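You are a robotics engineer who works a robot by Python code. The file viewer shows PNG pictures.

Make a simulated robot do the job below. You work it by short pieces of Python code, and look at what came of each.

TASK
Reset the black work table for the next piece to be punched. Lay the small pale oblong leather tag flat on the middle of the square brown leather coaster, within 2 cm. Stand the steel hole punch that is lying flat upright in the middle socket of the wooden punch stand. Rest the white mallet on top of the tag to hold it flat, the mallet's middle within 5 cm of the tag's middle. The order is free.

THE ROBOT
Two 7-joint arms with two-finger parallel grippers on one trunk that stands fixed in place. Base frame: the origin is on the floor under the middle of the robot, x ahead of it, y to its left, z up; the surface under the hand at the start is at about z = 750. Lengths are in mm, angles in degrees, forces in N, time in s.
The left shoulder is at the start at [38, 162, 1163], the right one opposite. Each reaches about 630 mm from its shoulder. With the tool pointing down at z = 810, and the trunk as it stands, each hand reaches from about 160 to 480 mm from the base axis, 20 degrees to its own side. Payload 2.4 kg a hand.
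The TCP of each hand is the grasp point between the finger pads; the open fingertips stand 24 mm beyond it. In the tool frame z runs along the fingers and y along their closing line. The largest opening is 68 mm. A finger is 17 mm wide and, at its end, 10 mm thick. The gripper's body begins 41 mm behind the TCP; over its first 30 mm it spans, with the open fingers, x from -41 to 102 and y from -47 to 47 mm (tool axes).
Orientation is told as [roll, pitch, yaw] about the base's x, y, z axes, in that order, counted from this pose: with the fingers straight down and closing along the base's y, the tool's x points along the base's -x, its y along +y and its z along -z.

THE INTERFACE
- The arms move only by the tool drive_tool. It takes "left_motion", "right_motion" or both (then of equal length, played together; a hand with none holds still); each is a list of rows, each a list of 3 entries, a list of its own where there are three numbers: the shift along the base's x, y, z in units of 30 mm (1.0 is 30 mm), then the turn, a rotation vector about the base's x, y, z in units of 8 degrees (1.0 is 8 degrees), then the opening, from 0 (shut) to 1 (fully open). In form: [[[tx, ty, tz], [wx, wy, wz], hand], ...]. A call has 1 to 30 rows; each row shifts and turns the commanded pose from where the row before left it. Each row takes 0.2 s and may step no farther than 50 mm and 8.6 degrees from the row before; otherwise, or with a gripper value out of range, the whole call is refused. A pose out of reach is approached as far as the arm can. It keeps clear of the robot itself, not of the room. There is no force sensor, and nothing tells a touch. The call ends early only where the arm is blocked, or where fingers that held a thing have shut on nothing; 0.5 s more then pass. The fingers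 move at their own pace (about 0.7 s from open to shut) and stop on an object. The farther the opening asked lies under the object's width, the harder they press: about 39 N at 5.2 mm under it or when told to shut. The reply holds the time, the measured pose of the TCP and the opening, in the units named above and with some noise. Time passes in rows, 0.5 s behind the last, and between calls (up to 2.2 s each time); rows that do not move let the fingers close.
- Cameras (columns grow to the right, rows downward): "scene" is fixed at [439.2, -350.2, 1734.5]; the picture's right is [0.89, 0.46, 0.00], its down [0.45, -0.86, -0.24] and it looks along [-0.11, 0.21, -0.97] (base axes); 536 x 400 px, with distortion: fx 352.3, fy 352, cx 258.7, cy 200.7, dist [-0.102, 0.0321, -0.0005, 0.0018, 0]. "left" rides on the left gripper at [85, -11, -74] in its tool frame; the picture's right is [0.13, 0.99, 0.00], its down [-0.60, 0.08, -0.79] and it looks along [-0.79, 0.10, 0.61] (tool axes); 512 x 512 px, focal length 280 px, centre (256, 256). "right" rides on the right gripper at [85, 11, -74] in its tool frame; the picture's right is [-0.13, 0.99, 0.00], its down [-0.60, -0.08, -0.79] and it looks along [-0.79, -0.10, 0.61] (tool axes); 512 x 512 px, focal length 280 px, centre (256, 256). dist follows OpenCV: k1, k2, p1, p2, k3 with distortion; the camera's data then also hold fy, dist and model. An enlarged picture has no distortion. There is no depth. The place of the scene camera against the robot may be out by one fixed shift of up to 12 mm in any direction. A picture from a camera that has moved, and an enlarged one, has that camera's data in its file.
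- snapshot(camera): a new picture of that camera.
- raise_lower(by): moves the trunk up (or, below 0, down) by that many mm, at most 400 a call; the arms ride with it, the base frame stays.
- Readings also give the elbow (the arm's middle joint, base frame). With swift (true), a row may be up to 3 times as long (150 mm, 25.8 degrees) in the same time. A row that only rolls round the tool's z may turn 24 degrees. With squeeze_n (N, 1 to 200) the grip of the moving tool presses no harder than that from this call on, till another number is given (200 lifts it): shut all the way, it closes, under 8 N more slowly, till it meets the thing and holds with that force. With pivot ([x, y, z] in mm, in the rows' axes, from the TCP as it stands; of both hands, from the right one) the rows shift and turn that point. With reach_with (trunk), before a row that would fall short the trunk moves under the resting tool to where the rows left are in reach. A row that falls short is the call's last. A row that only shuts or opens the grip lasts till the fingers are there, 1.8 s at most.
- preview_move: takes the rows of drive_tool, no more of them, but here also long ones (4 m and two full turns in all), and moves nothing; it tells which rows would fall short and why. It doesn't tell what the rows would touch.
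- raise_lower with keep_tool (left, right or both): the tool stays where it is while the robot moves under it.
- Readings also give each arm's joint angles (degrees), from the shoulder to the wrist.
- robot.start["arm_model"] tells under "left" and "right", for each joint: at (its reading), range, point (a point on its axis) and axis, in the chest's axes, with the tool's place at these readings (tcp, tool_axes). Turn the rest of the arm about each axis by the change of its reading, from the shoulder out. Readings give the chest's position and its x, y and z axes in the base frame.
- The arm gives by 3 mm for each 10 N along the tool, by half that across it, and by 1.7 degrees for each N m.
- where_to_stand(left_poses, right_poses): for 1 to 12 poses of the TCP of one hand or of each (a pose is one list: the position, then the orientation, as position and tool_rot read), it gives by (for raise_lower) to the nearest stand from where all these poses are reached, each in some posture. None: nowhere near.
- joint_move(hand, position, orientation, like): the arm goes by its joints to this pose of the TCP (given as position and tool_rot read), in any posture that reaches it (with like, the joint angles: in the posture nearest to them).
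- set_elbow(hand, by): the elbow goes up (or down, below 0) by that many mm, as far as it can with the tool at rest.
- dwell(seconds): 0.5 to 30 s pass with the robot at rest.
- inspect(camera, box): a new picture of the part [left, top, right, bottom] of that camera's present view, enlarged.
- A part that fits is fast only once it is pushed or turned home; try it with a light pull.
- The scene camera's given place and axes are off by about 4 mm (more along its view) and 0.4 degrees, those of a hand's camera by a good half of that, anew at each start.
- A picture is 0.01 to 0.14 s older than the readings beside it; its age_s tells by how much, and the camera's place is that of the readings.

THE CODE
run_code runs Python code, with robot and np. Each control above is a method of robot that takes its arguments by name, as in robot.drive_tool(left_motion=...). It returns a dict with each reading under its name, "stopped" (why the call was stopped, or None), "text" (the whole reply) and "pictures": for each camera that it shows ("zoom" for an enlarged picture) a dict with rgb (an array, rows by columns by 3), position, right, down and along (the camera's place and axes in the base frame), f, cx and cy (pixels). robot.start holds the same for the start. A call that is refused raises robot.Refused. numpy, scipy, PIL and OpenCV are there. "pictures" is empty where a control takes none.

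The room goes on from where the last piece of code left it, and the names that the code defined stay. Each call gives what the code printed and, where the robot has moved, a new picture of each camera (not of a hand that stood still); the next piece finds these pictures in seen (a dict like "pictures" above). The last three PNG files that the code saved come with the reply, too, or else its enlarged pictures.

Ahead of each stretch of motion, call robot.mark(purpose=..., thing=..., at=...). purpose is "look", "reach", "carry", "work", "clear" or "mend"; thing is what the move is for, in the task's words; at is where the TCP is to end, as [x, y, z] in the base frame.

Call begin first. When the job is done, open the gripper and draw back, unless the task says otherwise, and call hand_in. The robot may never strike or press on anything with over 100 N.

Request:
begin()

```text
The code runs in /workdir/runs/start0.
time_s: 0.0
left_position: [392.0, 255.8, 1008.5]
left_tool_rot: [0.1, 0.0, 0.0]
left_width: 68.1
left_joint angles: [73.3, 54.2, -56.5, 90.6, 77.6, -106.0, 31.0]
left_elbow: [190.3, 344.3, 1118.9]
right_position: [216.2, -244.2, 978.9]
right_tool_rot: [-0.1, 0.1, 0.2]
right_width: 68.1
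right_joint angles: [1.6, 63.5, 9.3, 143.7, 78.1, -114.7, 48.2]
right_elbow: [57.7, -379.0, 1057.4]
trunk travel left (down, up): [-377.0, 472.0]
chest position: [23.1, -0.6, 1163.9]
chest axes: [[0.997, 0.0002, -0.0771], [-0.0002, 1.0, 0.0001], [0.0771, -0.0001, 0.997]]
at 0 s; pictures: scene, right, left
```

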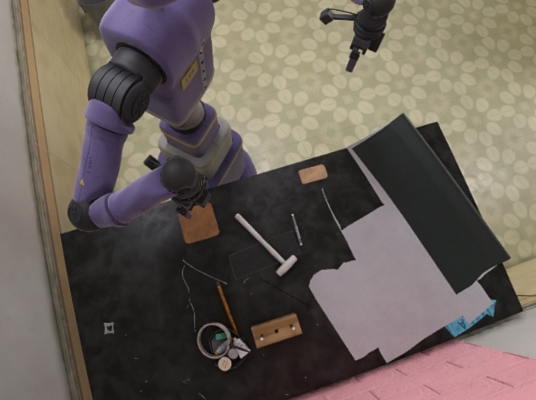

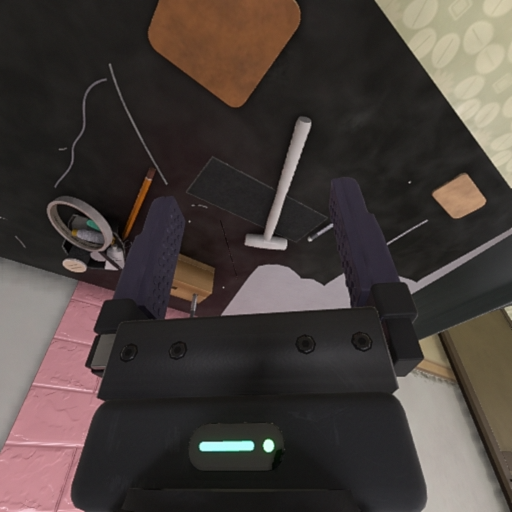

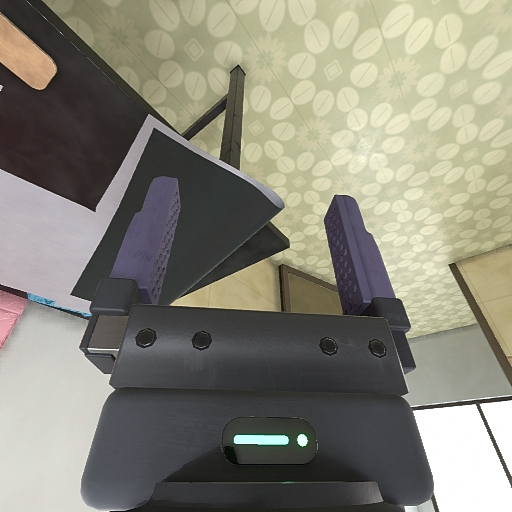

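```python
print(robot.start.keys())
for k,v in robot.start.items():
    if k not in('pictures',): print(k,v)
for c,p in robot.start['pictures'].items():
    print(c,{k:(v if k!='rgb' else v.shape) for k,v in p.items()})
z1=robot.inspect(camera='scene',box=[170,150,350,290])
z2=robot.inspect(camera='scene',box=[230,290,320,360])
z3=robot.inspect(camera='scene',box=[260,200,340,280])
for z in (z1,z2,z3):
    p=z['pictures']['zoom'];print({k:(v if k!='rgb' else v.shape) for k,v in p.items()})
```

```text
dict_keys(['stopped', 'text', 'time_s', 'left_position', 'left_tool_rot', 'left_width', 'left_joint angles', 'left_elbow', 'right_position', 'right_tool_rot', 'right_width', 'right_joint angles', 'right_elbow', 'trunk travel left (down, up)', 'chest position', 'chest axes', 'pictures', 'arm_model'])
stopped None
text time_s: 0.0
left_position: [392.0, 255.8, 1008.5]
left_tool_rot: [0.1, 0.0, 0.0]
left_width: 68.1
left_joint angles: [73.3, 54.2, -56.5, 90.6, 77.6, -106.0, 31.0]
left_elbow: [190.3, 344.3, 1118.9]
right_position: [216.2, -244.2, 978.9]
right_tool_rot: [-0.1, 0.1, 0.2]
right_width: 68.1
right_joint angles: [1.6, 63.5, 9.3, 143.7, 78.1, -114.7, 48.2]
right_elbow: [57.7, -379.0, 1057.4]
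trunk travel left (down, up): [-377.0, 472.0]
chest position: [23.1, -0.6, 1163.9]
chest axes: [[0.997, 0.0002, -0.0771], [-0.0002, 1.0, 0.0001], [0.0771, -0.0001, 0.997]]
time_s 0.0
left_position [392.0, 255.8, 1008.5]
left_tool_rot [0.1, 0.0, 0.0]
left_width 68.1
left_joint angles [73.3, 54.2, -56.5, 90.6, 77.6, -106.0, 31.0]
left_elbow [190.3, 344.3, 1118.9]
right_position [216.2, -244.2, 978.9]
right_tool_rot [-0.1, 0.1, 0.2]
right_width 68.1
right_joint angles [1.6, 63.5, 9.3, 143.7, 78.1, -114.7, 48.2]
right_elbow [57.7, -379.0, 1057.4]
trunk travel left (down, up) [-377.0, 472.0]
chest position [23.1, -0.6, 1163.9]
chest axes [[0.997, 0.0002, -0.0771], [-0.0002, 1.0, 0.0001], [0.0771, -0.0001, 0.997]]
arm_model {'left': {'at': [73.35, 54.24, -56.47, 90.59, 77.58, -105.98, 31.03], 'range': [[-66.0, 170.0], [-23.0, 147.0], [-147.0, 147.0], [2.0, 144.0], [-164.0, 164.0], [-115.0, 115.0], [-172.0, 172.0]], 'point': [[15.5, 101.3, 0.1], [15.5, 162.4, 0.1], [55.7, 220.6, -11.8], [170.7, 343.7, -30.6], [242.0, 329.9, -10.8], [362.0, 255.5, 40.2], [366.4, 255.5, -14.6]], 'axis': [[0.0, -1.0, 0.0001], [0.2829, 0.0001, 0.9592], [-0.5605, -0.8115, 0.1654], [0.1941, -0.3229, -0.9263], [-0.7993, 0.4954, -0.3402], [-0.5137, -0.857, -0.0412], [-0.0798, -0.0001, 0.9968]], 'slides': [False, False, False, False, False, False, False], 'tcp': [375.3, 255.5, -125.2], 'tool_axes': [[-0.9968, -0.0002, -0.0798], [-0.0002, 1.0, 0.0], [0.0798, 0.0001, -0.9968]]}, 'right': {'at': [1.56, 63.45, 9.26, 143.71, 78.06, -114.66, 48.19], 'range': [[-66.0, 170.0], [-23.0, 147.0], [-147.0, 147.0], [2.0, 144.0], [-164.0, 164.0], [-115.0, 115.0], [-172.0, 172.0]], 'point': [[15.5, -100.9, 0.1], [15.5, -162.1, 0.1], [16.5, -226.3, -31.9], [44.5, -378.0, -102.1], [105.8, -345.4, -72.6], [191.4, -243.5,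 -3.1], [195.8, -243.6, -57.9]], 'axis': [[0.0, -1.0, 0.0001], [-0.9995, 0.0, -0.0311], [0.0139, -0.8946, -0.4466], [-0.1884, -0.441, 0.8775], [0.57, 0.6785, 0.4634], [0.7435, -0.666, 0.0607], [0.08, -0.0015, -0.9968]], 'slides': [False, False, False, False, False, False, False], 'tcp': [204.6, -243.8, -168.5], 'tool_axes': [[-0.9968, -0.0008, -0.08], [-0.0007, 1.0, -0.0016], [0.08, -0.0015, -0.9968]]}}
scene {'position': array([ 439.2, -350.2, 1734.5]), 'right': array([0.8864, 0.463 , 0.    ]), 'down': array([ 0.4494, -0.8604, -0.2401]), 'along': array([-0.1112,  0.2128, -0.9708]), 'f': 352.3, 'cx': 258.7, 'cy': 200.7, 'fy': 352.0, 'dist': array([-0.102 ,  0.0321, -0.0005,  0.0018,  0.    ]), 'model': 'radial', 'age_s': 0.12, 'rgb': (400, 536, 3)}
right {'position': array([ 132.9, -232.3, 1054.2]), 'right': array([ 0.1288,  0.9916, -0.003 ]), 'down': array([ 0.6067, -0.0763,  0.7912]), 'along': array([ 0.7844, -0.1038, -0.6115]), 'f': 280.3, 'cx': 256.0, 'cy': 256.0, 'age_s': 0.121, 'rgb': (512, 512, 3)}
left {'position': array([ 306.3,  244.8, 1083.9]), 'right': array([-1.285e-01,  9.917e-01,  7.000e-04]), 'down': array([0.6062, 0.0781, 0.7914]), 'along': array([ 0.7848,  0.1021, -0.6112]), 'f': 280.3, 'cx': 256.0, 'cy': 256.0, 'age_s': 0.14, 'rgb': (512, 512, 3)}
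{'position': array([ 439.2, -350.2, 1734.5]), 'right': array([0.8864, 0.463 , 0.    ]), 'down': array([ 0.4494, -0.8604, -0.2401]), 'along': array([-0.1112,  0.2128, -0.9708]), 'f': 982.3, 'cx': 264.6, 'cy': 142.8, 'age_s': 0.12, 'rgb': (396, 536, 3)}
{'position': array([ 439.2, -350.2, 1734.5]), 'right': array([0.8864, 0.463 , 0.    ]), 'down': array([ 0.4494, -0.8604, -0.2401]), 'along': array([-0.1112,  0.2128, -0.9708]), 'f': 1902.6, 'cx': 178.6, 'cy': -486.2, 'age_s': 0.12, 'rgb': (396, 536, 3)}
{'position': array([ 439.2, -350.2, 1734.5]), 'right': array([0.8864, 0.463 , 0.    ]), 'down': array([ 0.4494, -0.8604, -0.2401]), 'along': array([-0.1112,  0.2128, -0.9708]), 'f': 1722.4, 'cx': 64.2, 'cy': 3.4, 'age_s': 0.12, 'rgb': (396, 536, 3)}
at 0 s; pictures: 002_zoom.png, 003_zoom.png, 004_zoom.png
```

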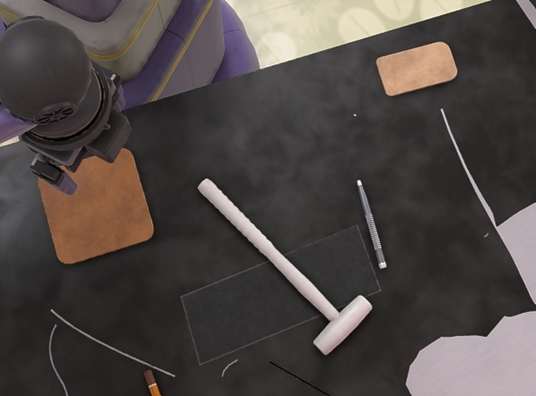

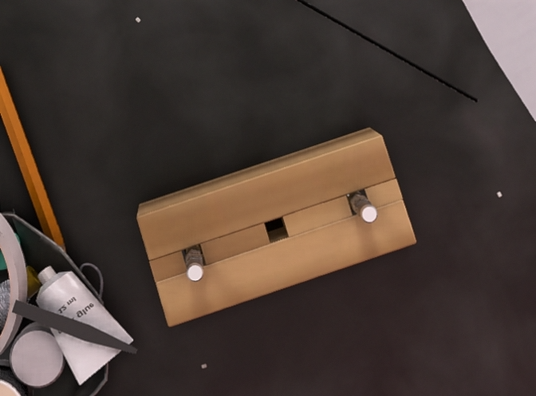

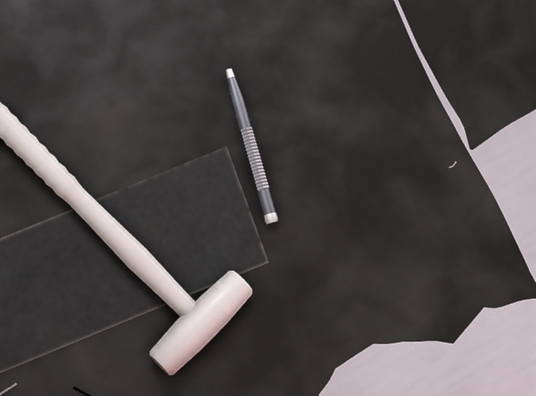

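```python
from PIL import Image
import cv2
from scipy.spatial.transform import Rotation as Rot
def ray(p,u,v):
    x=(u-p['cx'])/p['f']; y=(v-p['cy'])/p.get('fy',p['f'])
    if 'dist' in p:
        K=np.array([[p['f'],0,p['cx']],[0,p['fy'],p['cy']],[0,0,1]])
        x,y=cv2.undistortPoints(np.array([[[u,v]]],float),K,np.array(p['dist']))[0,0]
    d=np.array(p['along'])+x*np.array(p['right'])+y*np.array(p['down'])
    return np.array(p['position'],float),d/np.linalg.norm(d)
def onz(p,u,v,z):
    o,d=ray(p,u,v); return o+d*(z-o[2])/d[2]
def tri(*obs):
    A=np.zeros((3,3));b=np.zeros(3);R=[]
    for p,u,v in obs:
        o,d=ray(p,u,v);M=np.eye(3)-np.outer(d,d);A+=M;b+=M@o;R.append((M,o))
    x=np.linalg.solve(A,b)
    return x,[round(float(np.linalg.norm(M@(x-o))),1) for M,o in R]
def proj(p,X):
    d=np.array(X,float)-p['position'];z=d@p['along']
    return np.array([p['cx']+p['f']*(d@p['right'])/z,p['cy']+p.get('fy',p['f'])*(d@p['down'])/z])
def zoom(c,box):
    return robot.inspect(camera=c,box=box)['pictures']['zoom']
np.set_printoptions(precision=1,suppress=True)
S1,S2,S3=[z['pictures']['zoom'] for z in (z1,z2,z3)]
R1=zoom('right',[230,170,350,290])
R2=zoom('right',[150,235,240,325])
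R3=zoom('right',[415,155,505,245])
for p in (R1,R2,R3): print({k:(v if k!='rgb' else v.shape) for k,v in p.items()})
```

```text
{'position': array([ 132.9, -232.3, 1054.2]), 'right': array([ 0.1,  1. , -0. ]), 'down': array([ 0.6, -0.1,  0.8]), 'along': array([ 0.8, -0.1, -0.6]), 'f': 1196.0, 'cx': 110.9, 'cy': 366.9, 'age_s': 0.121, 'rgb': (512, 512, 3)}
{'position': array([ 132.9, -232.3, 1054.2]), 'right': array([ 0.1,  1. , -0. ]), 'down': array([ 0.6, -0.1,  0.8]), 'along': array([ 0.8, -0.1, -0.6]), 'f': 1594.7, 'cx': 603.0, 'cy': 119.5, 'age_s': 0.121, 'rgb': (512, 512, 3)}
{'position': array([ 132.9, -232.3, 1054.2]), 'right': array([ 0.1,  1. , -0. ]), 'down': array([ 0.6, -0.1,  0.8]), 'along': array([ 0.8, -0.1, -0.6]), 'f': 1594.7, 'cx': -904.5, 'cy': 574.6, 'age_s': 0.121, 'rgb': (512, 512, 3)}
at 0 s; pictures: 005_zoom.png, 006_zoom.png, 007_zoom.png
```

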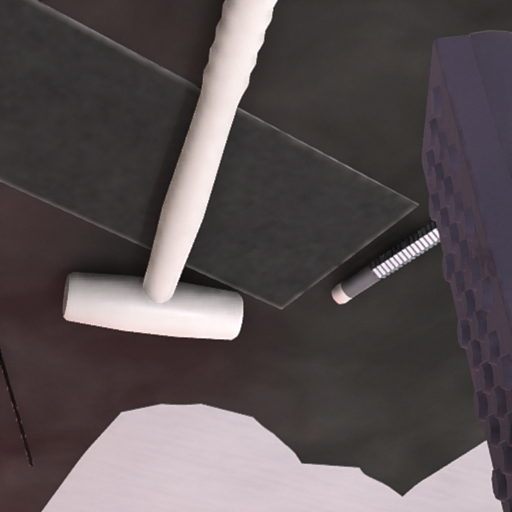

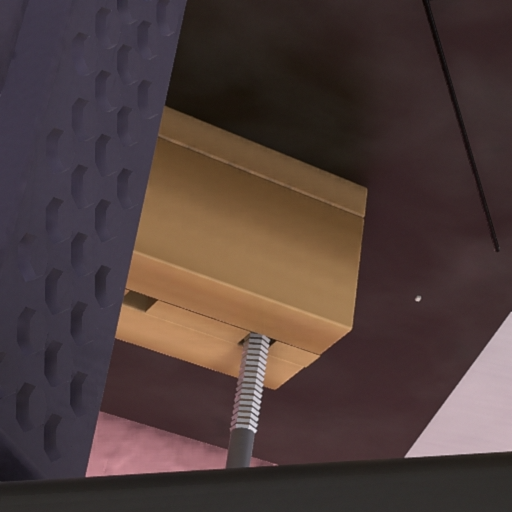

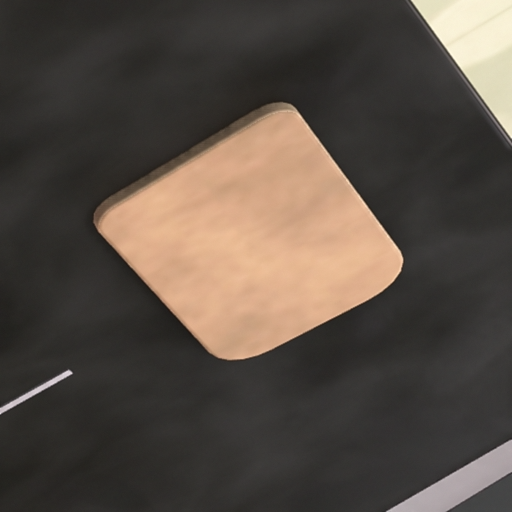

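```python
print('rect1',tri((S3,227,147),(R1,418,204)))
print('rect2',tri((S3,268,262),(R1,282,308)))
print('thread',tri((S1,442,109),(R3,71,372)))
print('speck',tri((S2,499,194),(R2,418,298)))
print('blackline',tri((S2,477,100),(R2,497,250)))
print('stand top corner near',tri((S2,383,137),(R2,352,328)))
print('stand top corner far',tri((S2,416,242),(R2,275,390)))
print('stand bottom corner near',tri((S2,372,127),(R2,367,188)))
print('punch end',tri((S3,272,221),(R1,338,297)))
L1=zoom('left',[0,0,110,110])
R4=zoom('right',[130,0,320,190])
S4=zoom('scene',[280,150,350,200])
S5=zoom('scene',[165,190,245,250])
for n,p in (('L1',L1),('R4',R4),('S4',S4),('S5',S5)): Image.fromarray(p['rgb']).save(n+'.png')
im=Image.new('RGB',(1072,396));im.paste(Image.fromarray(S4['rgb']),(0,0));im.paste(Image.fromarray(S5['rgb']),(536,0));im.save('a.png')
Image.fromarray(L1['rgb']).save('b.png');Image.fromarray(R4['rgb']).save('c.png')
```

```text
rect1 (array([ 449.2, -164.2,  744.1]), [1.3, 1.3])
rect2 (array([ 499.3, -213.3,  745.5]), [0.9, 0.9])
thread (array([472.9, -13.1, 745.5]), [2.1, 2.1])
speck (array([ 624.9, -365.9,  747.1]), [0.0, 0.0])
blackline (array([ 596.3, -331. ,  747.4]), [0.0, 0.0])
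stand top corner near (array([ 556.1, -367.5,  799.6]), [0.2, 0.2])
stand top corner far (array([ 589.6, -402.1,  801.4]), [0.3, 0.3])
stand bottom corner near (array([ 555.7, -367.2,  746.1]), [0.6, 0.6])
punch end (array([ 490.9, -191.9,  749.3]), [0.8, 0.8])
at 0 s; pictures: a.png, b.png, c.png
```

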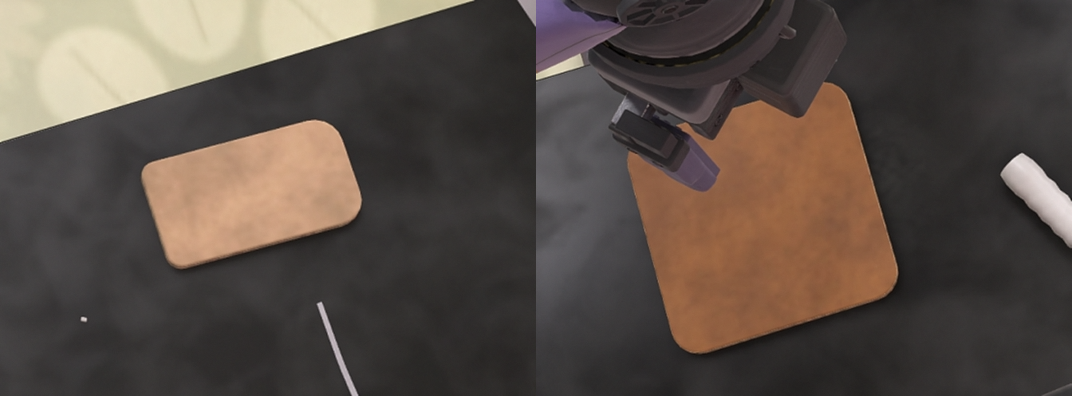

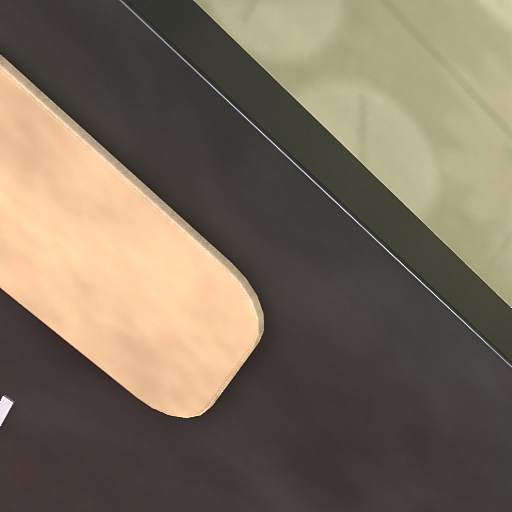

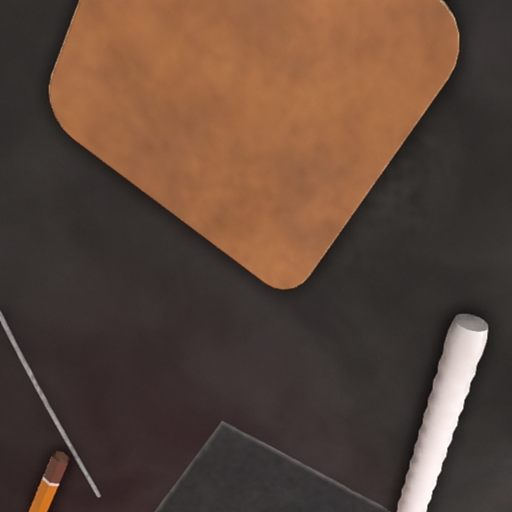

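```python
print('thread LR',tri((L1,8,399),(R3,71,372)))
print('thread LS',tri((L1,8,399),(S4,319,303)))
print('thread RS',tri((R3,71,372),(S4,319,303)))
print('rect3',tri((S1,181,296),(R4,222,422)))
print('thread2',tri((S1,174,376),(R4,98,496)))
print('handle end',tri((S5,1010-536,164),(R4,471,323)))
def mask_contour(p,seed,tol=None):
    im=p['rgb'].astype(int)
    m=((im[...,0]-im[...,2]>30)&(im[...,0]>100)).astype(np.uint8)
    n,l=cv2.connectedComponents(m);m=(l==l[seed[1],seed[0]]).astype(np.uint8)
    c=max(cv2.findContours(m,cv2.RETR_EXTERNAL,cv2.CHAIN_APPROX_NONE)[0],key=len)[:,0]
    return c
for n,p,s in(('S4',S4,(250,190)),('R3',R3,(250,230))):
    c=mask_contour(p,s)
    for z in (750,753):
        P=np.array([onz(p,u,v,z)[:2] for u,v in c],np.float32)
        print(n,z,cv2.minAreaRect(P))
c=mask_contour(S5,(230,240));P=np.array([onz(S5,u,v,751)[:2] for u,v in c],np.float32);print('coaster',cv2.minAreaRect(P))
c=mask_contour(R4,(250,100));P=np.array([onz(R4,u,v,751)[:2] for u,v in c],np.float32);print('coaster',cv2.minAreaRect(P))
print('punch',onz(S3,229,69,750),onz(S3,272,222,750))
print('mallet head',onz(S3,243,280,760),onz(S3,160,364,760),onz(R1,241,316,760),onz(R1,66,296,760))
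print(tri((S3,243,280),(R1,241,316)),tri((S3,160,364),(R1,66,296)))
print('stand',[onz(S2,u,v,800) for u,v in [(138,217),(383,137),(416,242),(168,326)]])
print('socket',[onz(S2,u,v,800) for u,v in [(265,223),(283,217),(289,236),(270,242)]])
print('socket R',[onz(R2,u,v,800) for u,v in [(130,290),(158,300),(146,312),(122,303)]])
```

```text
thread LR (array([469. , -13.5, 749.5]), [0.4, 0.4])
thread LS (array([472.1, -16.3, 746. ]), [0.9, 0.9])
thread RS (array([472.2, -13.6, 746.1]), [2.3, 2.3])
rect3 (array([ 324.4, -312.2,  743.6]), [0.6, 0.6])
thread2 (array([ 355.9, -383.7,  745.9]), [0.7, 0.7])
handle end (array([ 289. , -200.9,  750.4]), [0.9, 0.9])
S4 750 ((430.9318542480469, 11.380741119384766), (80.27711486816406, 44.5751838684082), 43.07432174682617)
S4 753 ((430.95709228515625, 10.278934478759766), (80.032470703125, 44.43933868408203), 43.07431411743164)
R3 750 ((427.4284362792969, 15.025337219238281), (83.5744400024414, 44.65605926513672), 43.09246063232422)
R3 753 ((424.5237731933594, 12.58621597290039), (82.750244140625, 44.215667724609375), 43.092430114746094)
coaster ((204.07379150390625, -271.86297607421875), (100.54275512695312, 100.5870361328125), 45.00922393798828)
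coaster ((199.64219665527344, -270.8681640625), (101.46951293945312, 101.531982421875), 45.13310623168945)
punch [ 429.9 -124.8  750. ] [ 491.1 -193.4  750. ]
mallet head [ 490.4 -231.7  760. ] [ 469.9 -294.4  760. ] [ 485. -229.  760.] [ 465.2 -293.3  760. ]
(array([ 490.7, -230. ,  755. ]), [1.1, 1.1]) (array([ 470.1, -294.2,  755.7]), [0.0, 0.0])
stand [array([ 470.9, -451.7,  800. ]), array([ 556.1, -367.4,  800. ]), array([ 589.9, -401.9,  800. ]), array([ 505.1, -487. ,  800. ])]
socket [array([ 524.3, -426.8,  800. ]), array([ 530.5, -420.6,  800. ]), array([ 536.7, -426.7,  800. ]), array([ 530.1, -433.1,  800. ])]
socket R [array([ 524.8, -428.5,  800. ]), array([ 531.5, -422.1,  800. ]), array([ 537.9, -428.3,  800. ]), array([ 531.8, -433.7,  800. ])]
at 0 s; pictures: none, as the robot has not moved
```

```python
R0=np.diag([-1.,1,-1])
def Rtool(rpy): return Rot.from_euler('xyz',rpy,degrees=True).as_matrix()@R0
def rpy_of(R): return Rot.from_matrix(R@R0.T).as_euler('xyz',degrees=True)
def wts(*poses):
    r=robot.where_to_stand(right_poses=[list(map(float,p)) for p in poses]); return r['text']
tag=[427,13,775,0,0,43];co=[202,-271,780,0,0,45];ma=[420,-243,776,0,0,-18]
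print('tag',wts(tag));print('co',wts(co));print('ma',wts(ma));print('all',wts(tag,co,ma))
for a in (0,15,25,30,35,45):
    pk=[473,-174,772,0,a,-48]; ins=[530,-428,835,0,a-90,-45]; ins2=[530,-428,890,0,a-90,-45]
    print(a,Rtool(pk[3:])[:,2],Rtool(ins[3:])[:,2]);print(' pick',wts(pk));print(' ins',wts(ins,ins2));print(' both',wts(pk,ins,ins2))
print('edge',onz(S1,130,107,750),onz(S1,490,0,750))
```

```text
tag by: -300.0
co by: 0.0
ma by: -200.0
all by: -100.0
0 [ 0.  0. -1.] [ 0.7 -0.7 -0. ]
 pick by: -300.0
 ins by: -300.0
 both by: -300.0
15 [-0.2  0.2 -1. ] [ 0.7 -0.7 -0.3]
 pick by: -300.0
 ins by: -300.0
 both by: -300.0
25 [-0.3  0.3 -0.9] [ 0.6 -0.6 -0.4]
 pick by: -300.0
 ins by: -300.0
 both by: -300.0
30 [-0.3  0.4 -0.9] [ 0.6 -0.6 -0.5]
 pick by: None
 ins by: -300.0
 both by: None
35 [-0.4  0.4 -0.8] [ 0.6 -0.6 -0.6]
 pick by: None
 ins by: -300.0
 both by: None
45 [-0.5  0.5 -0.7] [ 0.5 -0.5 -0.7]
 pick by: None
 ins by: -300.0
 both by: None
edge [ 184.4 -165.3  750. ] [467.5 117.  750. ]
at 0 s; pictures: scene
```

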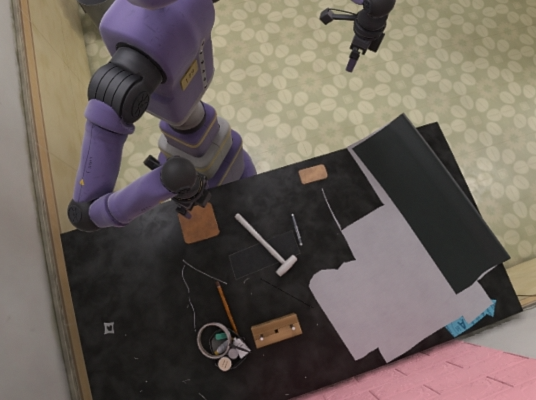

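```python
co2=[232,-241,790,0,0,45]
def tilted(az,elev,flip=False):
    # tool z: azimuth az, angle 'elev' up from straight down; camera on the inner/lower side unless flip
    R=Rtool([0,-elev,az])
    if flip: R=R@Rot.from_euler('z',180,degrees=True).as_matrix()
    return R
for flip in (False,True):
  for a in (0,5,10,15,20,25,28):
    pk=[476,-177,773,*rpy_of(tilted(-48,-a,flip))]; ins=[530,-428,835,*rpy_of(tilted(-45,89.9-a,flip))]; ins2=[530,-428,890,*ins[3:]]
    print(flip,a,'punch',wts(pk,ins,ins2),'| +co',wts(pk,co),'| ins+co',wts(ins,ins2,co),'| all',wts(tag,co,co2,ma,pk,ins,ins2))
r=robot.preview_move(right_motion=[[[(427-216.2)/30,(13+244.2)/30,(775-978.9)/30],[0,0,43/8],1]]);print(r['text'])
r=robot.preview_move(right_motion=[[[(476-216.2)/30,(-177+244.2)/30,(773-978.9)/30],[0,0,-48/8],1]]);print(r['text'])
```

```text
False 0 punch by: -300.0 | +co by: None | ins+co by: None | all by: None
False 5 punch by: -300.0 | +co by: None | ins+co by: None | all by: None
False 10 punch by: -300.0 | +co by: None | ins+co by: -100.0 | all by: None
False 15 punch by: -300.0 | +co by: None | ins+co by: -100.0 | all by: None
False 20 punch by: -300.0 | +co by: None | ins+co by: -100.0 | all by: None
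False 25 punch by: None | +co by: None | ins+co by: -100.0 | all by: None
False 28 punch by: None | +co by: None | ins+co by: -100.0 | all by: None
True 0 punch by: -300.0 | +co by: None | ins+co by: None | all by: None
True 5 punch by: -300.0 | +co by: None | ins+co by: None | all by: None
True 10 punch by: -300.0 | +co by: None | ins+co by: -100.0 | all by: None
True 15 punch by: -300.0 | +co by: None | ins+co by: -100.0 | all by: None
True 20 punch by: -300.0 | +co by: None | ins+co by: -100.0 | all by: None
True 25 punch by: None | +co by: None | ins+co by: -100.0 | all by: None
True 28 punch by: None | +co by: None | ins+co by: -100.0 | all by: None
right hand would fall short: row 1 (row 1: the arm is stretched; short by 18.0 mm and 2.0 degrees; the last pose is in reach with the trunk moved by -150.0 mm; with reach_with the robot looks for a place from which the rows are in reach)
right hand would fall short: row 1 (row 1: the arm is stretched; short by 32.0 mm and 5.0 degrees; the last pose is in reach with the trunk moved by -150.0 mm; with reach_with the robot looks for a place from which the rows are in reach)
at 0 s; pictures: scene
```

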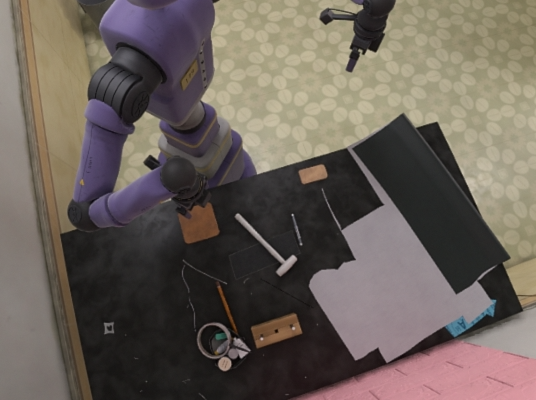

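```python
AM=robot.start['arm_model']['right']
def fk(q,chest):
    cp,ca=np.array(chest[0]),np.array(chest[1]).T
    R=np.eye(3);t=np.zeros(3);pts=[]
    for i in range(7):
        ax=np.array(AM['axis'][i]);p=np.array(AM['point'][i])
        pts.append(R@p+t)
        Ri=Rot.from_rotvec(ax/np.linalg.norm(ax)*np.radians(q[i]-AM['at'][i])).as_matrix()
        t=R@(p-Ri@p)+t;R=R@Ri
    tcp=R@np.array(AM['tcp'])+t;T=R@np.array(AM['tool_axes']).T
    return cp+ca@tcp,ca@T,[cp+ca@p for p in pts]
ch=(robot.start['chest position'],robot.start['chest axes'])
print(fk(AM['at'],ch))
S6=zoom('scene',[225,205,305,285])
R5=zoom('right',[225,105,335,260])
R6=zoom('right',[430,170,490,230])
for n,p in (('a',S6),('b',R5),('c',R6)): Image.fromarray(p['rgb']).resize((p['rgb'].shape[1]*2,p['rgb'].shape[0]*2),Image.LANCZOS).save(n+'.png')
```

```text
(array([ 214.1, -244.3,  980.1]), array([[-1., -0.,  0.],
       [-0.,  1., -0.],
       [-0., -0., -1.]]), [array([  38.6, -101.5, 1162.8]), array([  38.6, -162.7, 1162.8]), array([  37.1, -226.9, 1130.8]), array([  59.7, -378.6, 1058.6]), array([ 123.1, -346. , 1083.3]), array([ 213.7, -244.1, 1146. ]), array([ 213.9, -244.2, 1091.1])])
at 0 s; pictures: a.png, b.png, c.png
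```

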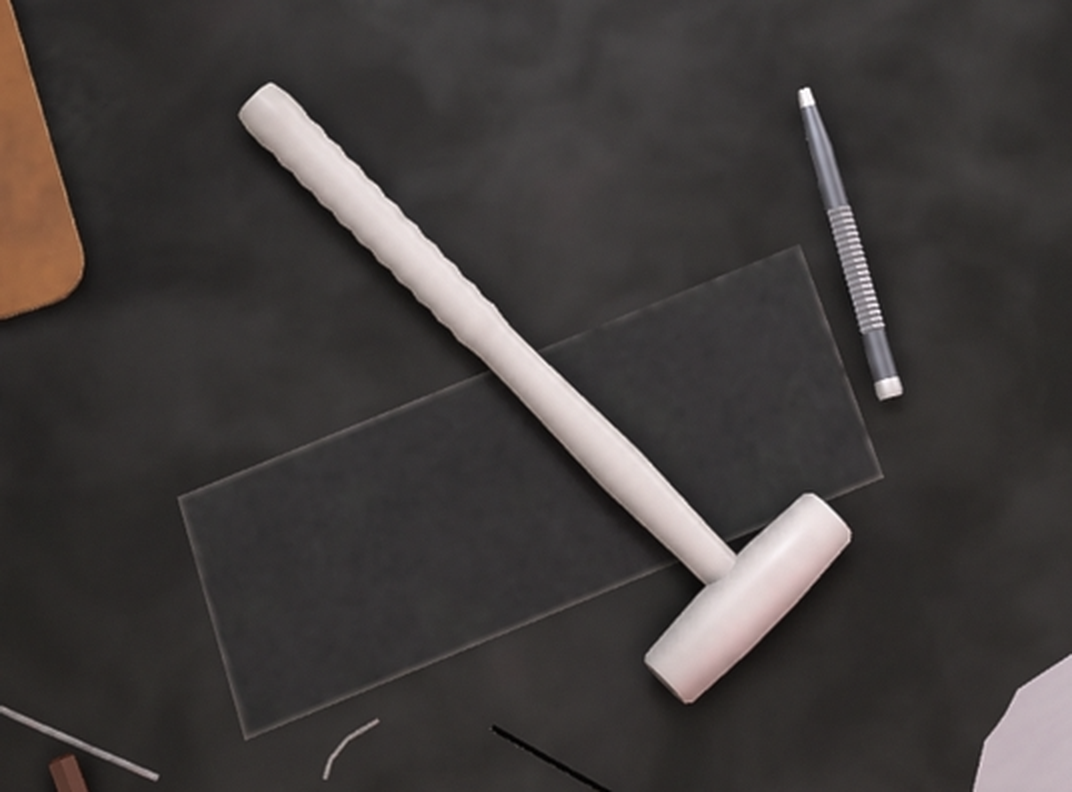

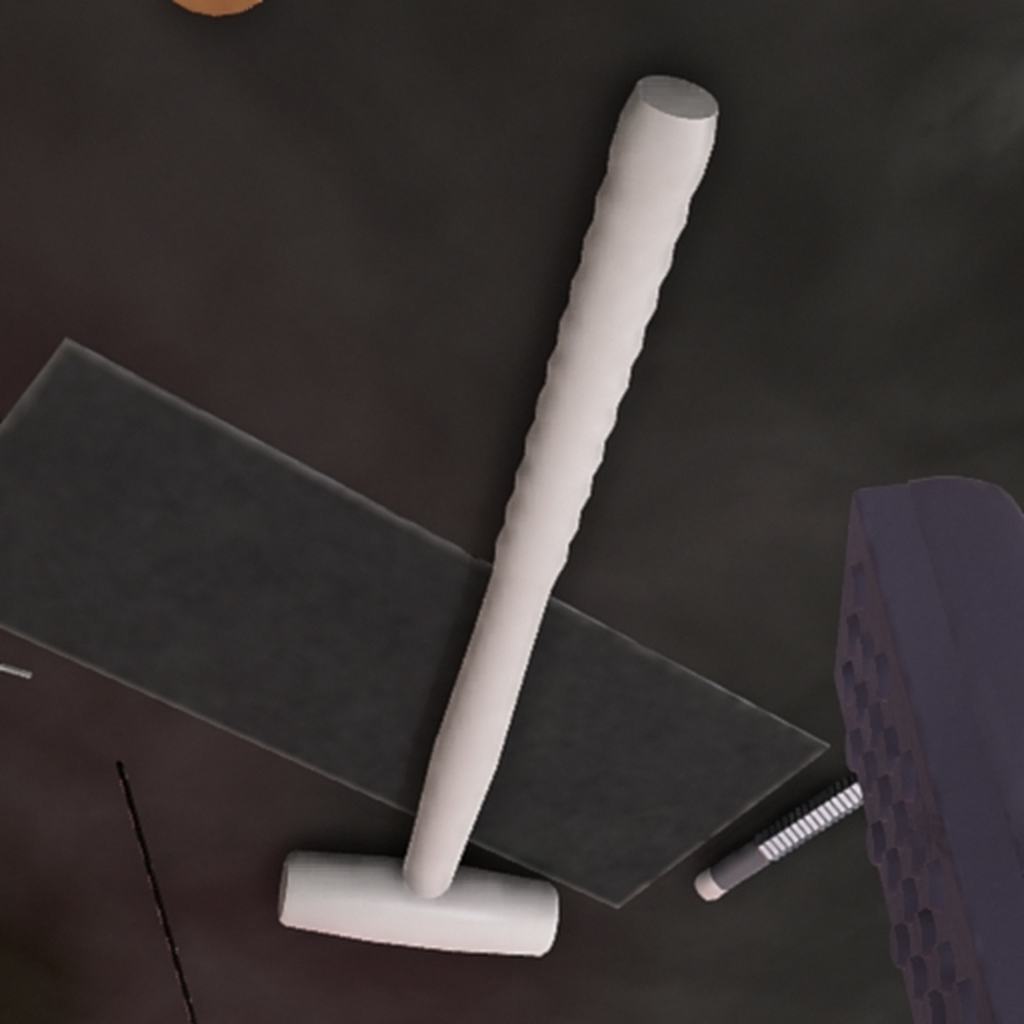

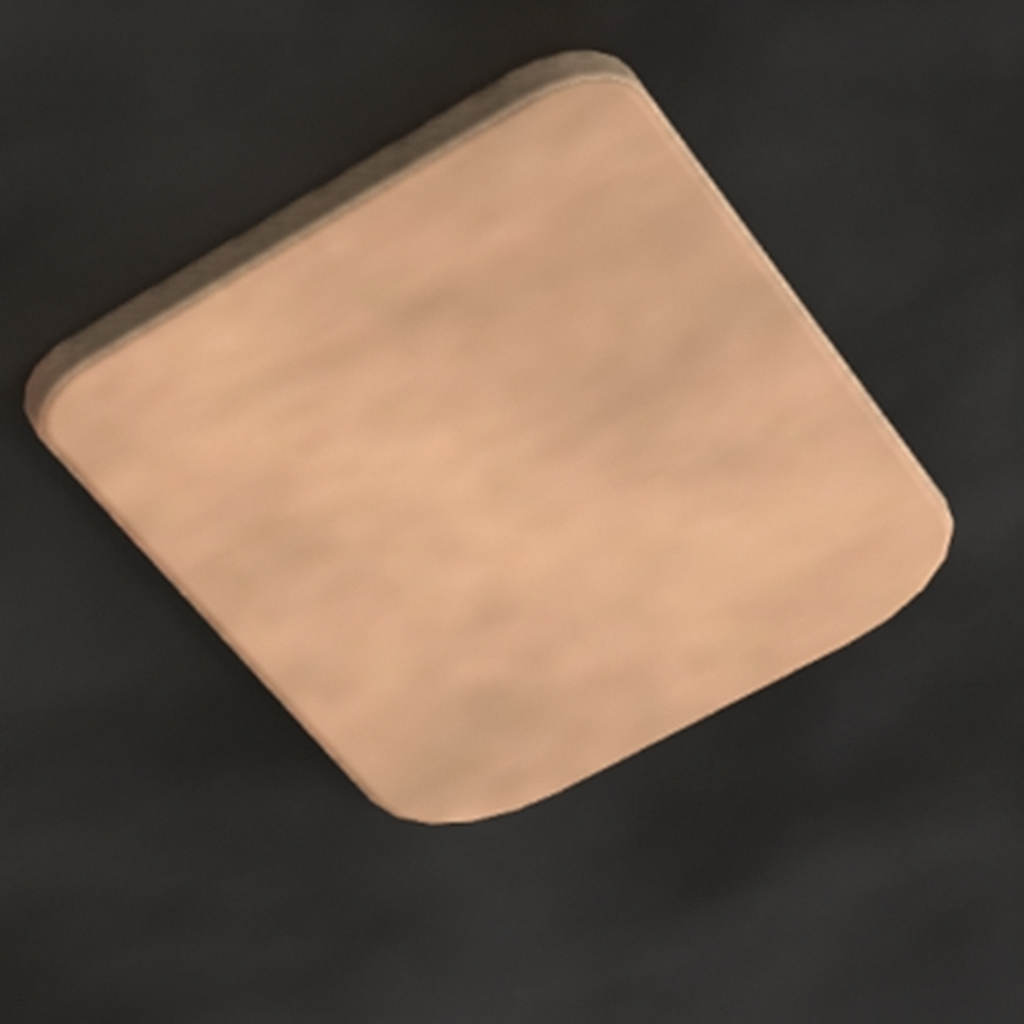

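```python
u=np.array([np.cos(np.radians(43)),np.sin(np.radians(43)),0])
b=onz(R6,150,100,750)@u
for t in (3,4,5,6): print(t,onz(R6,150,120.5,750+t)@u-b)
f=lambda a,b,z:np.linalg.norm(onz(S6,a[0]/2,a[1]/2,z)-onz(S6,b[0]/2,b[1]/2,z))
print('head dia',f((722,570),(779,624),757),'len',f((830,515),(667,681),757),'handle w',f((560,435),(590,405),755),'total',f((255,100),(778,624),755))
print('punch dia',f((864,360),(889,355),750),f((848,280),(872,275),750),'tip',f((799,92),(811,89),750),'len',f((804,88),(890,399),750))
robot.mark(purpose='reach',thing='small pale oblong leather tag',at=[427,13,775])
r=robot.raise_lower(by=-120);print(r['text']);last=r
```

```text
3 0.6778802393543515
4 -0.4599980581468799
5 -1.597876355648168
6 -2.7357546531493995
head dia 21.534757777253542 len 65.00170707745002 handle w 12.02661896668026 total 210.15128127496052
punch dia 7.320425315887271 7.080254763925426 tip 3.6235334942273782 len 93.11280400402948
time_s: 2.0
left_position: [391.5, 255.9, 891.1]
left_tool_rot: [0.1, -0.1, 0.0]
left_width: 68.1
left_joint angles: [64.8, 51.7, -37.8, 96.7, 71.0, -115.5, 31.3]
left_elbow: [199.0, 337.0, 970.4]
right_position: [221.6, -244.2, 851.4]
right_tool_rot: [0.1, 2.7, 0.0]
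right_width: 68.1
right_joint angles: [-6.4, 74.9, 13.7, 144.6, 82.4, -102.5, 50.4]
right_elbow: [66.0, -397.3, 979.6]
trunk travel left (down, up): [-257.0, 592.0]
chest position: [38.4, 0.2, 1042.7]
chest axes: [[0.9892, 0.0, -0.1465], [0.0, 1.0, 0.0002], [0.1465, -0.0002, 0.9892]]
at 2 s; pictures: scene, right, left
```

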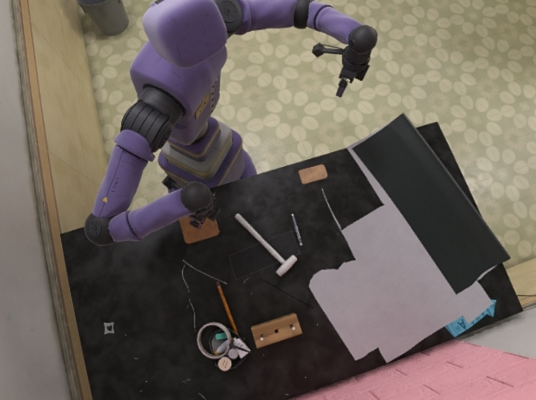

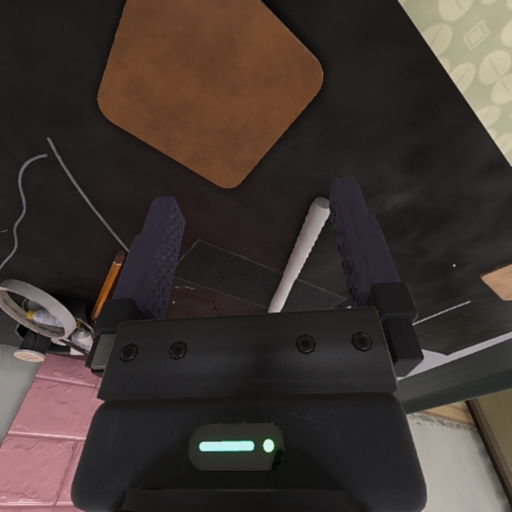

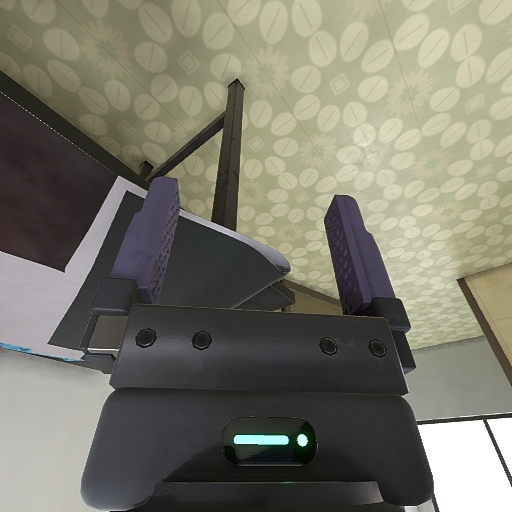

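```python
from scipy.spatial.transform import Slerp
def cur():
    return np.array(last['right_position'],float),Rtool(last['right_tool_rot'])
def plan(wps,grip,step=38,astep=7.0,start=None,rad=0.0,ease=True,n=None):
    """wps: list of (pos,R); smooth path, returns rows"""
    p0,Rr=start if start is not None else cur()
    P=[p0]+[np.array(w[0],float) for w in wps];Rs=Rot.from_matrix([Rr]+[w[1] for w in wps])
    L=[0]
    for i in range(len(P)-1):
        L.append(L[-1]+max(np.linalg.norm(P[i+1]-P[i])/step,np.degrees((Rs[i+1]*Rs[i].inv()).magnitude())/astep,1e-3))
    N=n or max(2,int(np.ceil(L[-1]+(1.0 if ease else 0))))
    w=np.ones(N)
    if ease and N>2: w[0]=w[-1]=0.5
    s=np.concatenate([[0],np.cumsum(w)]);s=np.clip(s/s[-1]*L[-1],0,L[-1])
    PP=np.array([np.interp(s,L,[p[k] for p in P]) for k in range(3)]).T;RR=Slerp(L,Rs)(s)
    rows=[]
    for i in range(N):
        g=grip(i/(N-1)) if callable(grip) else grip
        rows.append([((PP[i+1]-PP[i])/30).tolist(),((RR[i+1]*RR[i].inv()).as_rotvec(degrees=True)/8).tolist(),float(g)])
    return rows
def show(r):
    print('stopped',r['stopped'],'| pos',r['right_position'],'rot',r['right_tool_rot'],'w',r['right_width'],'\n q',r['right_joint angles'],'elbow',r['right_elbow'],'chest',r['chest position'],'left',r['left_position'])
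def go(rows,**k):
    global last
    last=robot.drive_tool(right_motion=rows,**k);show(last)
    ex=[l for l in last['text'].split('\n') if not l.startswith(('time_s','left_','right_','trunk tr','chest'))]
    if ex: print(ex)
    return last
def prev(rows): print(len(rows),'rows:',robot.preview_move(right_motion=rows)['text'])
B0=seen['right']
B1=zoom('right',[400,240,490,330]);B2=zoom('right',[160,215,250,305]);B3=zoom('right',[10,110,100,200])
rows=plan([([427,13,830],Rtool([0,0,43]))],1.0);prev(rows)
rows2=plan([([427,13,830],Rtool([0,0,43])),([427,13,774],Rtool([0,0,43])),([427,13,830],Rtool([0,0,43])),([202,-271,830],Rtool([0,0,45])),([202,-271,778],Rtool([0,0,45]))],1.0);prev(rows2)
```

```text
10 rows: every row is in reach
24 rows: right hand would fall short: row 22 (row 22: joint 4 at its end (1 is at the shoulder); short by 36.0 mm and 0.0 degrees; another posture of the arm reaches the last pose; with reach_with the robot looks for a place from which the rows are in reach)
at 2 s; pictures: scene, 099_zoom.png, 100_zoom.png, 101_zoom.png
```

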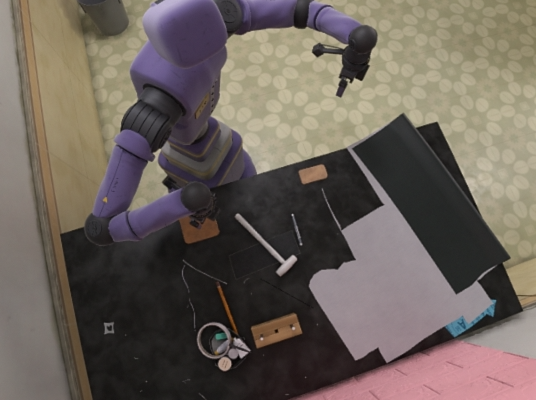

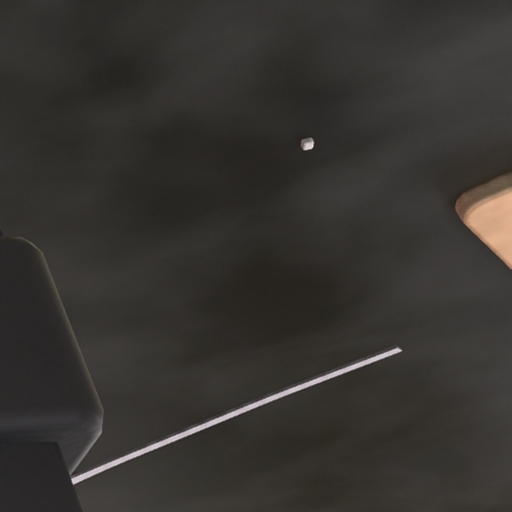

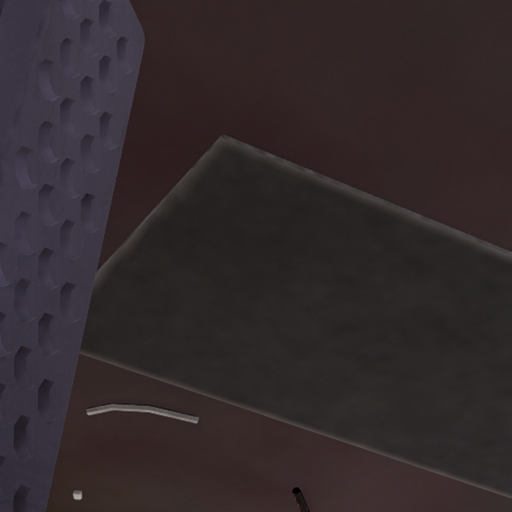

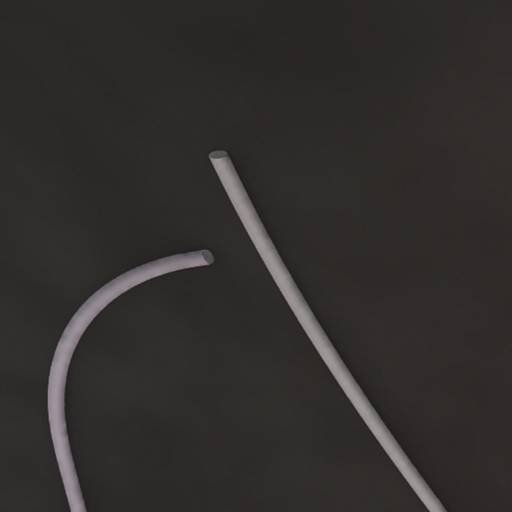

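```python
go(plan([([427,13,815],Rtool([0,0,43]))],1.0))
C0=last['pictures']['right']
```

```text
stopped None | pos [425.4, 13.4, 814.6] rot [-0.2, 0.4, 42.8] w 68.1 
 q [80.2, 6.8, -75.1, 69.6, 68.5, -95.2, 16.5] elbow [283.9, -163.1, 971.3] chest [41.9, 2.3, 1043.4] left [390.4, 256.2, 887.3]
["right joints allow a turn about the tool's z of: [180.0, -190.0]"]
Traceback (most recent call last):
  File "code10", line 2, in <module>
    C0=last['pictures']['right']
       ~~~~~~~~~~~~~~~~^^^^^^^^^
KeyError: 'right'
at 5 s; pictures: scene, right
```

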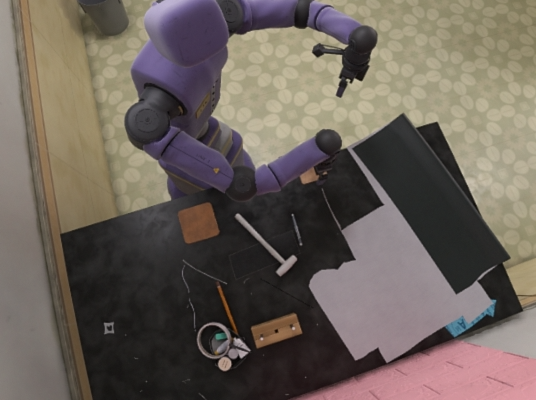

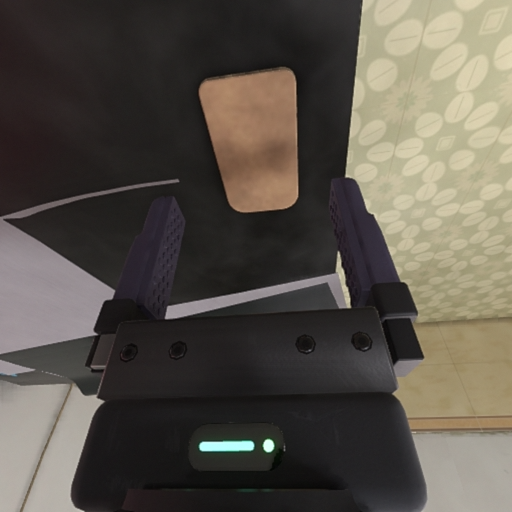

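```python
C0=seen['right']
C1=zoom('right',[160,50,340,230]);C2=zoom('right',[135,150,225,240]);C3=zoom('right',[300,150,390,240])
c=mask_contour(C1,(256,256))
for z in (750,752,754,756):
    P=np.array([onz(C1,u,v,z)[:2] for u,v in c],np.float32);print(z,cv2.minAreaRect(P))
S7=zoom('scene',[165,190,245,250])
c=mask_contour(S7,(230,240));P=np.array([onz(S7,u,v,750)[:2] for u,v in c],np.float32);print('coaster',cv2.minAreaRect(P))
for n,p in (('a',C1),('b',C2),('c',C3)): Image.fromarray(p['rgb']).save(n+'.png')
```

```text
750 ((427.42156982421875, 16.6197509765625), (82.9806137084961, 45.209999084472656), 43.002498626708984)
752 ((426.3753967285156, 15.88125228881836), (81.79348754882812, 44.563209533691406), 43.00244903564453)
754 ((425.32940673828125, 15.142768859863281), (80.60635375976562, 43.91642761230469), 43.002471923828125)
756 ((424.28326416015625, 14.404266357421875), (79.41921997070312, 43.26964569091797), 43.00250244140625)
coaster ((203.8226776123047, -271.805419921875), (100.6141586303711, 100.68904876708984), 44.9901237487793)
at 5 s; pictures: a.png, b.png, c.png
```

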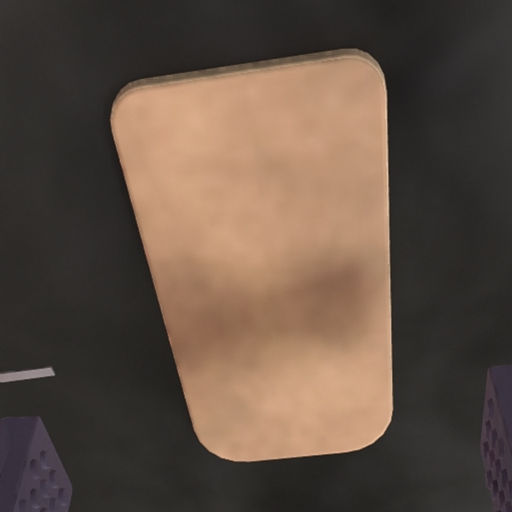

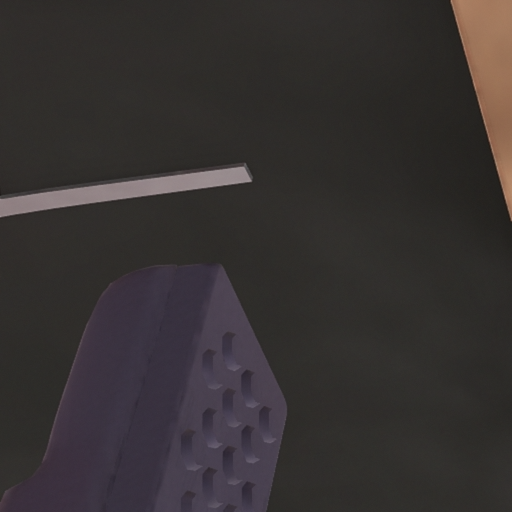

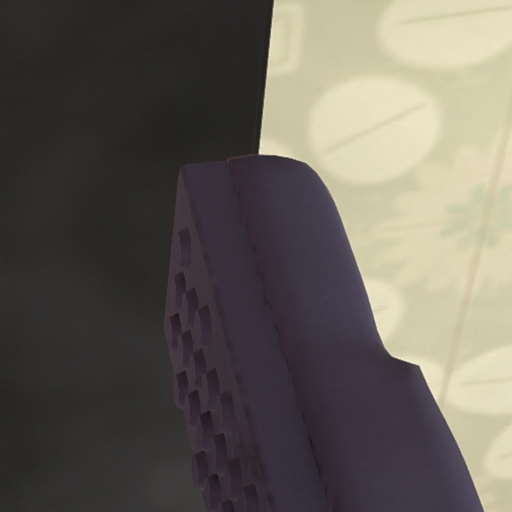

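```python
print('thread',tri((C2,248,174),(B1,400,350),(R3,71,372),(L1,8,399)))
print('thread C+L',tri((C2,248,174),(L1,8,399)),'C+B',tri((C2,248,174),(B1,400,350)),'C+R',tri((C2,248,174),(R3,71,372)))
tp,tR=cur();poseC=(tp.copy(),tR.copy())
print('cam in tool',tR.T@(C0['position']-tp))
for p,uv,y in ((C2,(220,264),-34),(C2,(286,405),-34),(C3,(181,165),34),(C3,(164,320),34)):
    o,d=ray(p,*uv);o=tR.T@(o-tp);d=tR.T@d
    print(o+d*(24-o[2])/d[2], o+d*(y-o[1])/d[1])
A0=robot.start['pictures']['right']
def blob(p,u,v,r=4):
    g=p['rgb'].astype(float).mean(2)[v-r:v+r+1,u-r:u+r+1];g=np.clip(g-np.median(g)-15,0,None)
    yy,xx=np.mgrid[v-r:v+r+1,u-r:u+r+1];return (g*xx).sum()/g.sum()+.5,(g*yy).sum()/g.sum()+.5
print(blob(A0,409,182),tri((A0,*blob(A0,409,182)),(B1,307,144)))
print(tri((R4,222,422),(B2,223,137)),tri((R5,60,381),(B2,296,490)),tri((R5,15,337),(B2,198,420)),tri((A0,110,64),(B3,218,155)))
```

```text
thread (array([468.4, -12.6, 750.3]), [0.5, 0.9, 1.3, 0.7])
thread C+L (array([468.2, -12.3, 751. ]), [0.5, 0.5]) C+B (array([467.6, -12.2, 750.9]), [0.1, 0.1]) C+R (array([471.3, -11.6, 746.7]), [0.2, 0.2])
cam in tool [ 85.6  12.5 -74.6]
[  6.4 -35.3  24. ] [  8.6 -34.   21.2]
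[ -9.6 -35.3  24. ] [ -7.  -34.   21.3]
[ 7. 35. 24.] [10.4 34.  19.7]
[-8.7 34.9 24. ] [-4.9 34.  20. ]
(np.float64(409.6616509028375), np.float64(182.37446259673254)) (array([387.8, -62.9, 752.8]), [0.8, 0.8])
(array([ 322.2, -310.8,  747.5]), [1.0, 1.0]) (array([ 428.1, -325. ,  750.4]), [0.9, 0.9]) (array([ 399.6, -338.3,  750. ]), [1.1, 1.1]) (array([ 214.1, -384.3,  745.7]), [0.4, 0.4])
at 5 s; pictures: none, as the robot has not moved
```

```python
robot.mark(purpose='reach',thing='small pale oblong leather tag',at=[425.5,15.3,774.3])
go(plan([([425.5,15.3,774.3],Rtool([0,0,43]))],0.84,step=14))
```

```text
stopped None | pos [426.2, 14.7, 774.1] rot [0.2, -0.1, 43.5] w 57.1 
 q [75.7, 5.6, -77.0, 65.1, 65.3, -89.3, 13.5] elbow [283.1, -161.2, 953.4] chest [41.7, 2.3, 1043.5] left [390.3, 256.2, 887.4]
["right joints allow a turn about the tool's z of: [190.0, -180.0]"]
at 6 s; pictures: scene, right
```

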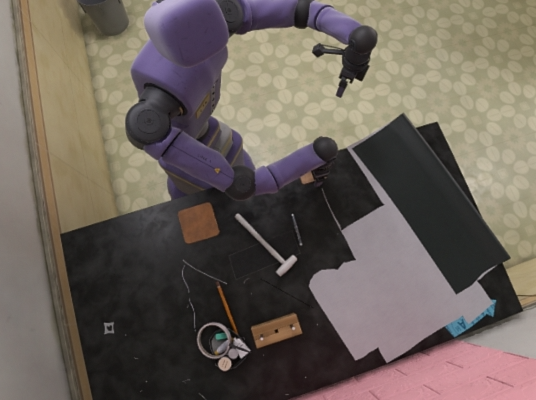

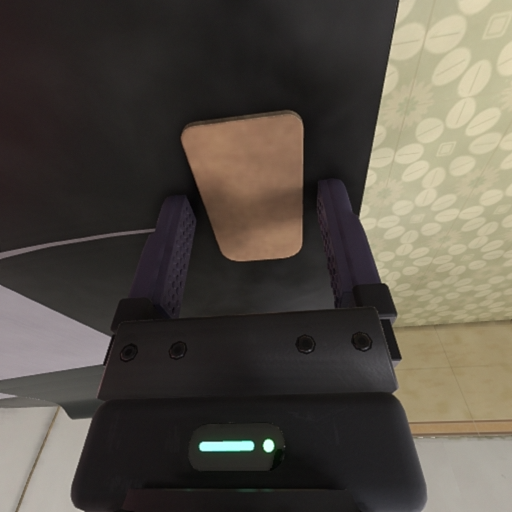

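```python
D1=zoom('right',[150,90,350,290])
c=mask_contour(D1,(256,256))
for z in (750,752,754,756):
    P=np.array([onz(D1,u,v,z)[:2] for u,v in c],np.float32);print(z,cv2.minAreaRect(P))
Image.fromarray(D1['rgb']).resize((1024,1024),Image.LANCZOS).save('a.png')
```

```text
750 ((431.06964111328125, 18.61086654663086), (86.2577896118164, 46.46326446533203), 43.11517333984375)
752 ((429.5816650390625, 17.54204559326172), (84.54122924804688, 45.53860855102539), 43.11517333984375)
754 ((428.0936584472656, 16.473167419433594), (82.82461547851562, 44.613990783691406), 43.11517333984375)
756 ((426.6057434082031, 15.404285430908203), (81.10806274414062, 43.689334869384766), 43.11518096923828)
at 6 s; pictures: a.png
```

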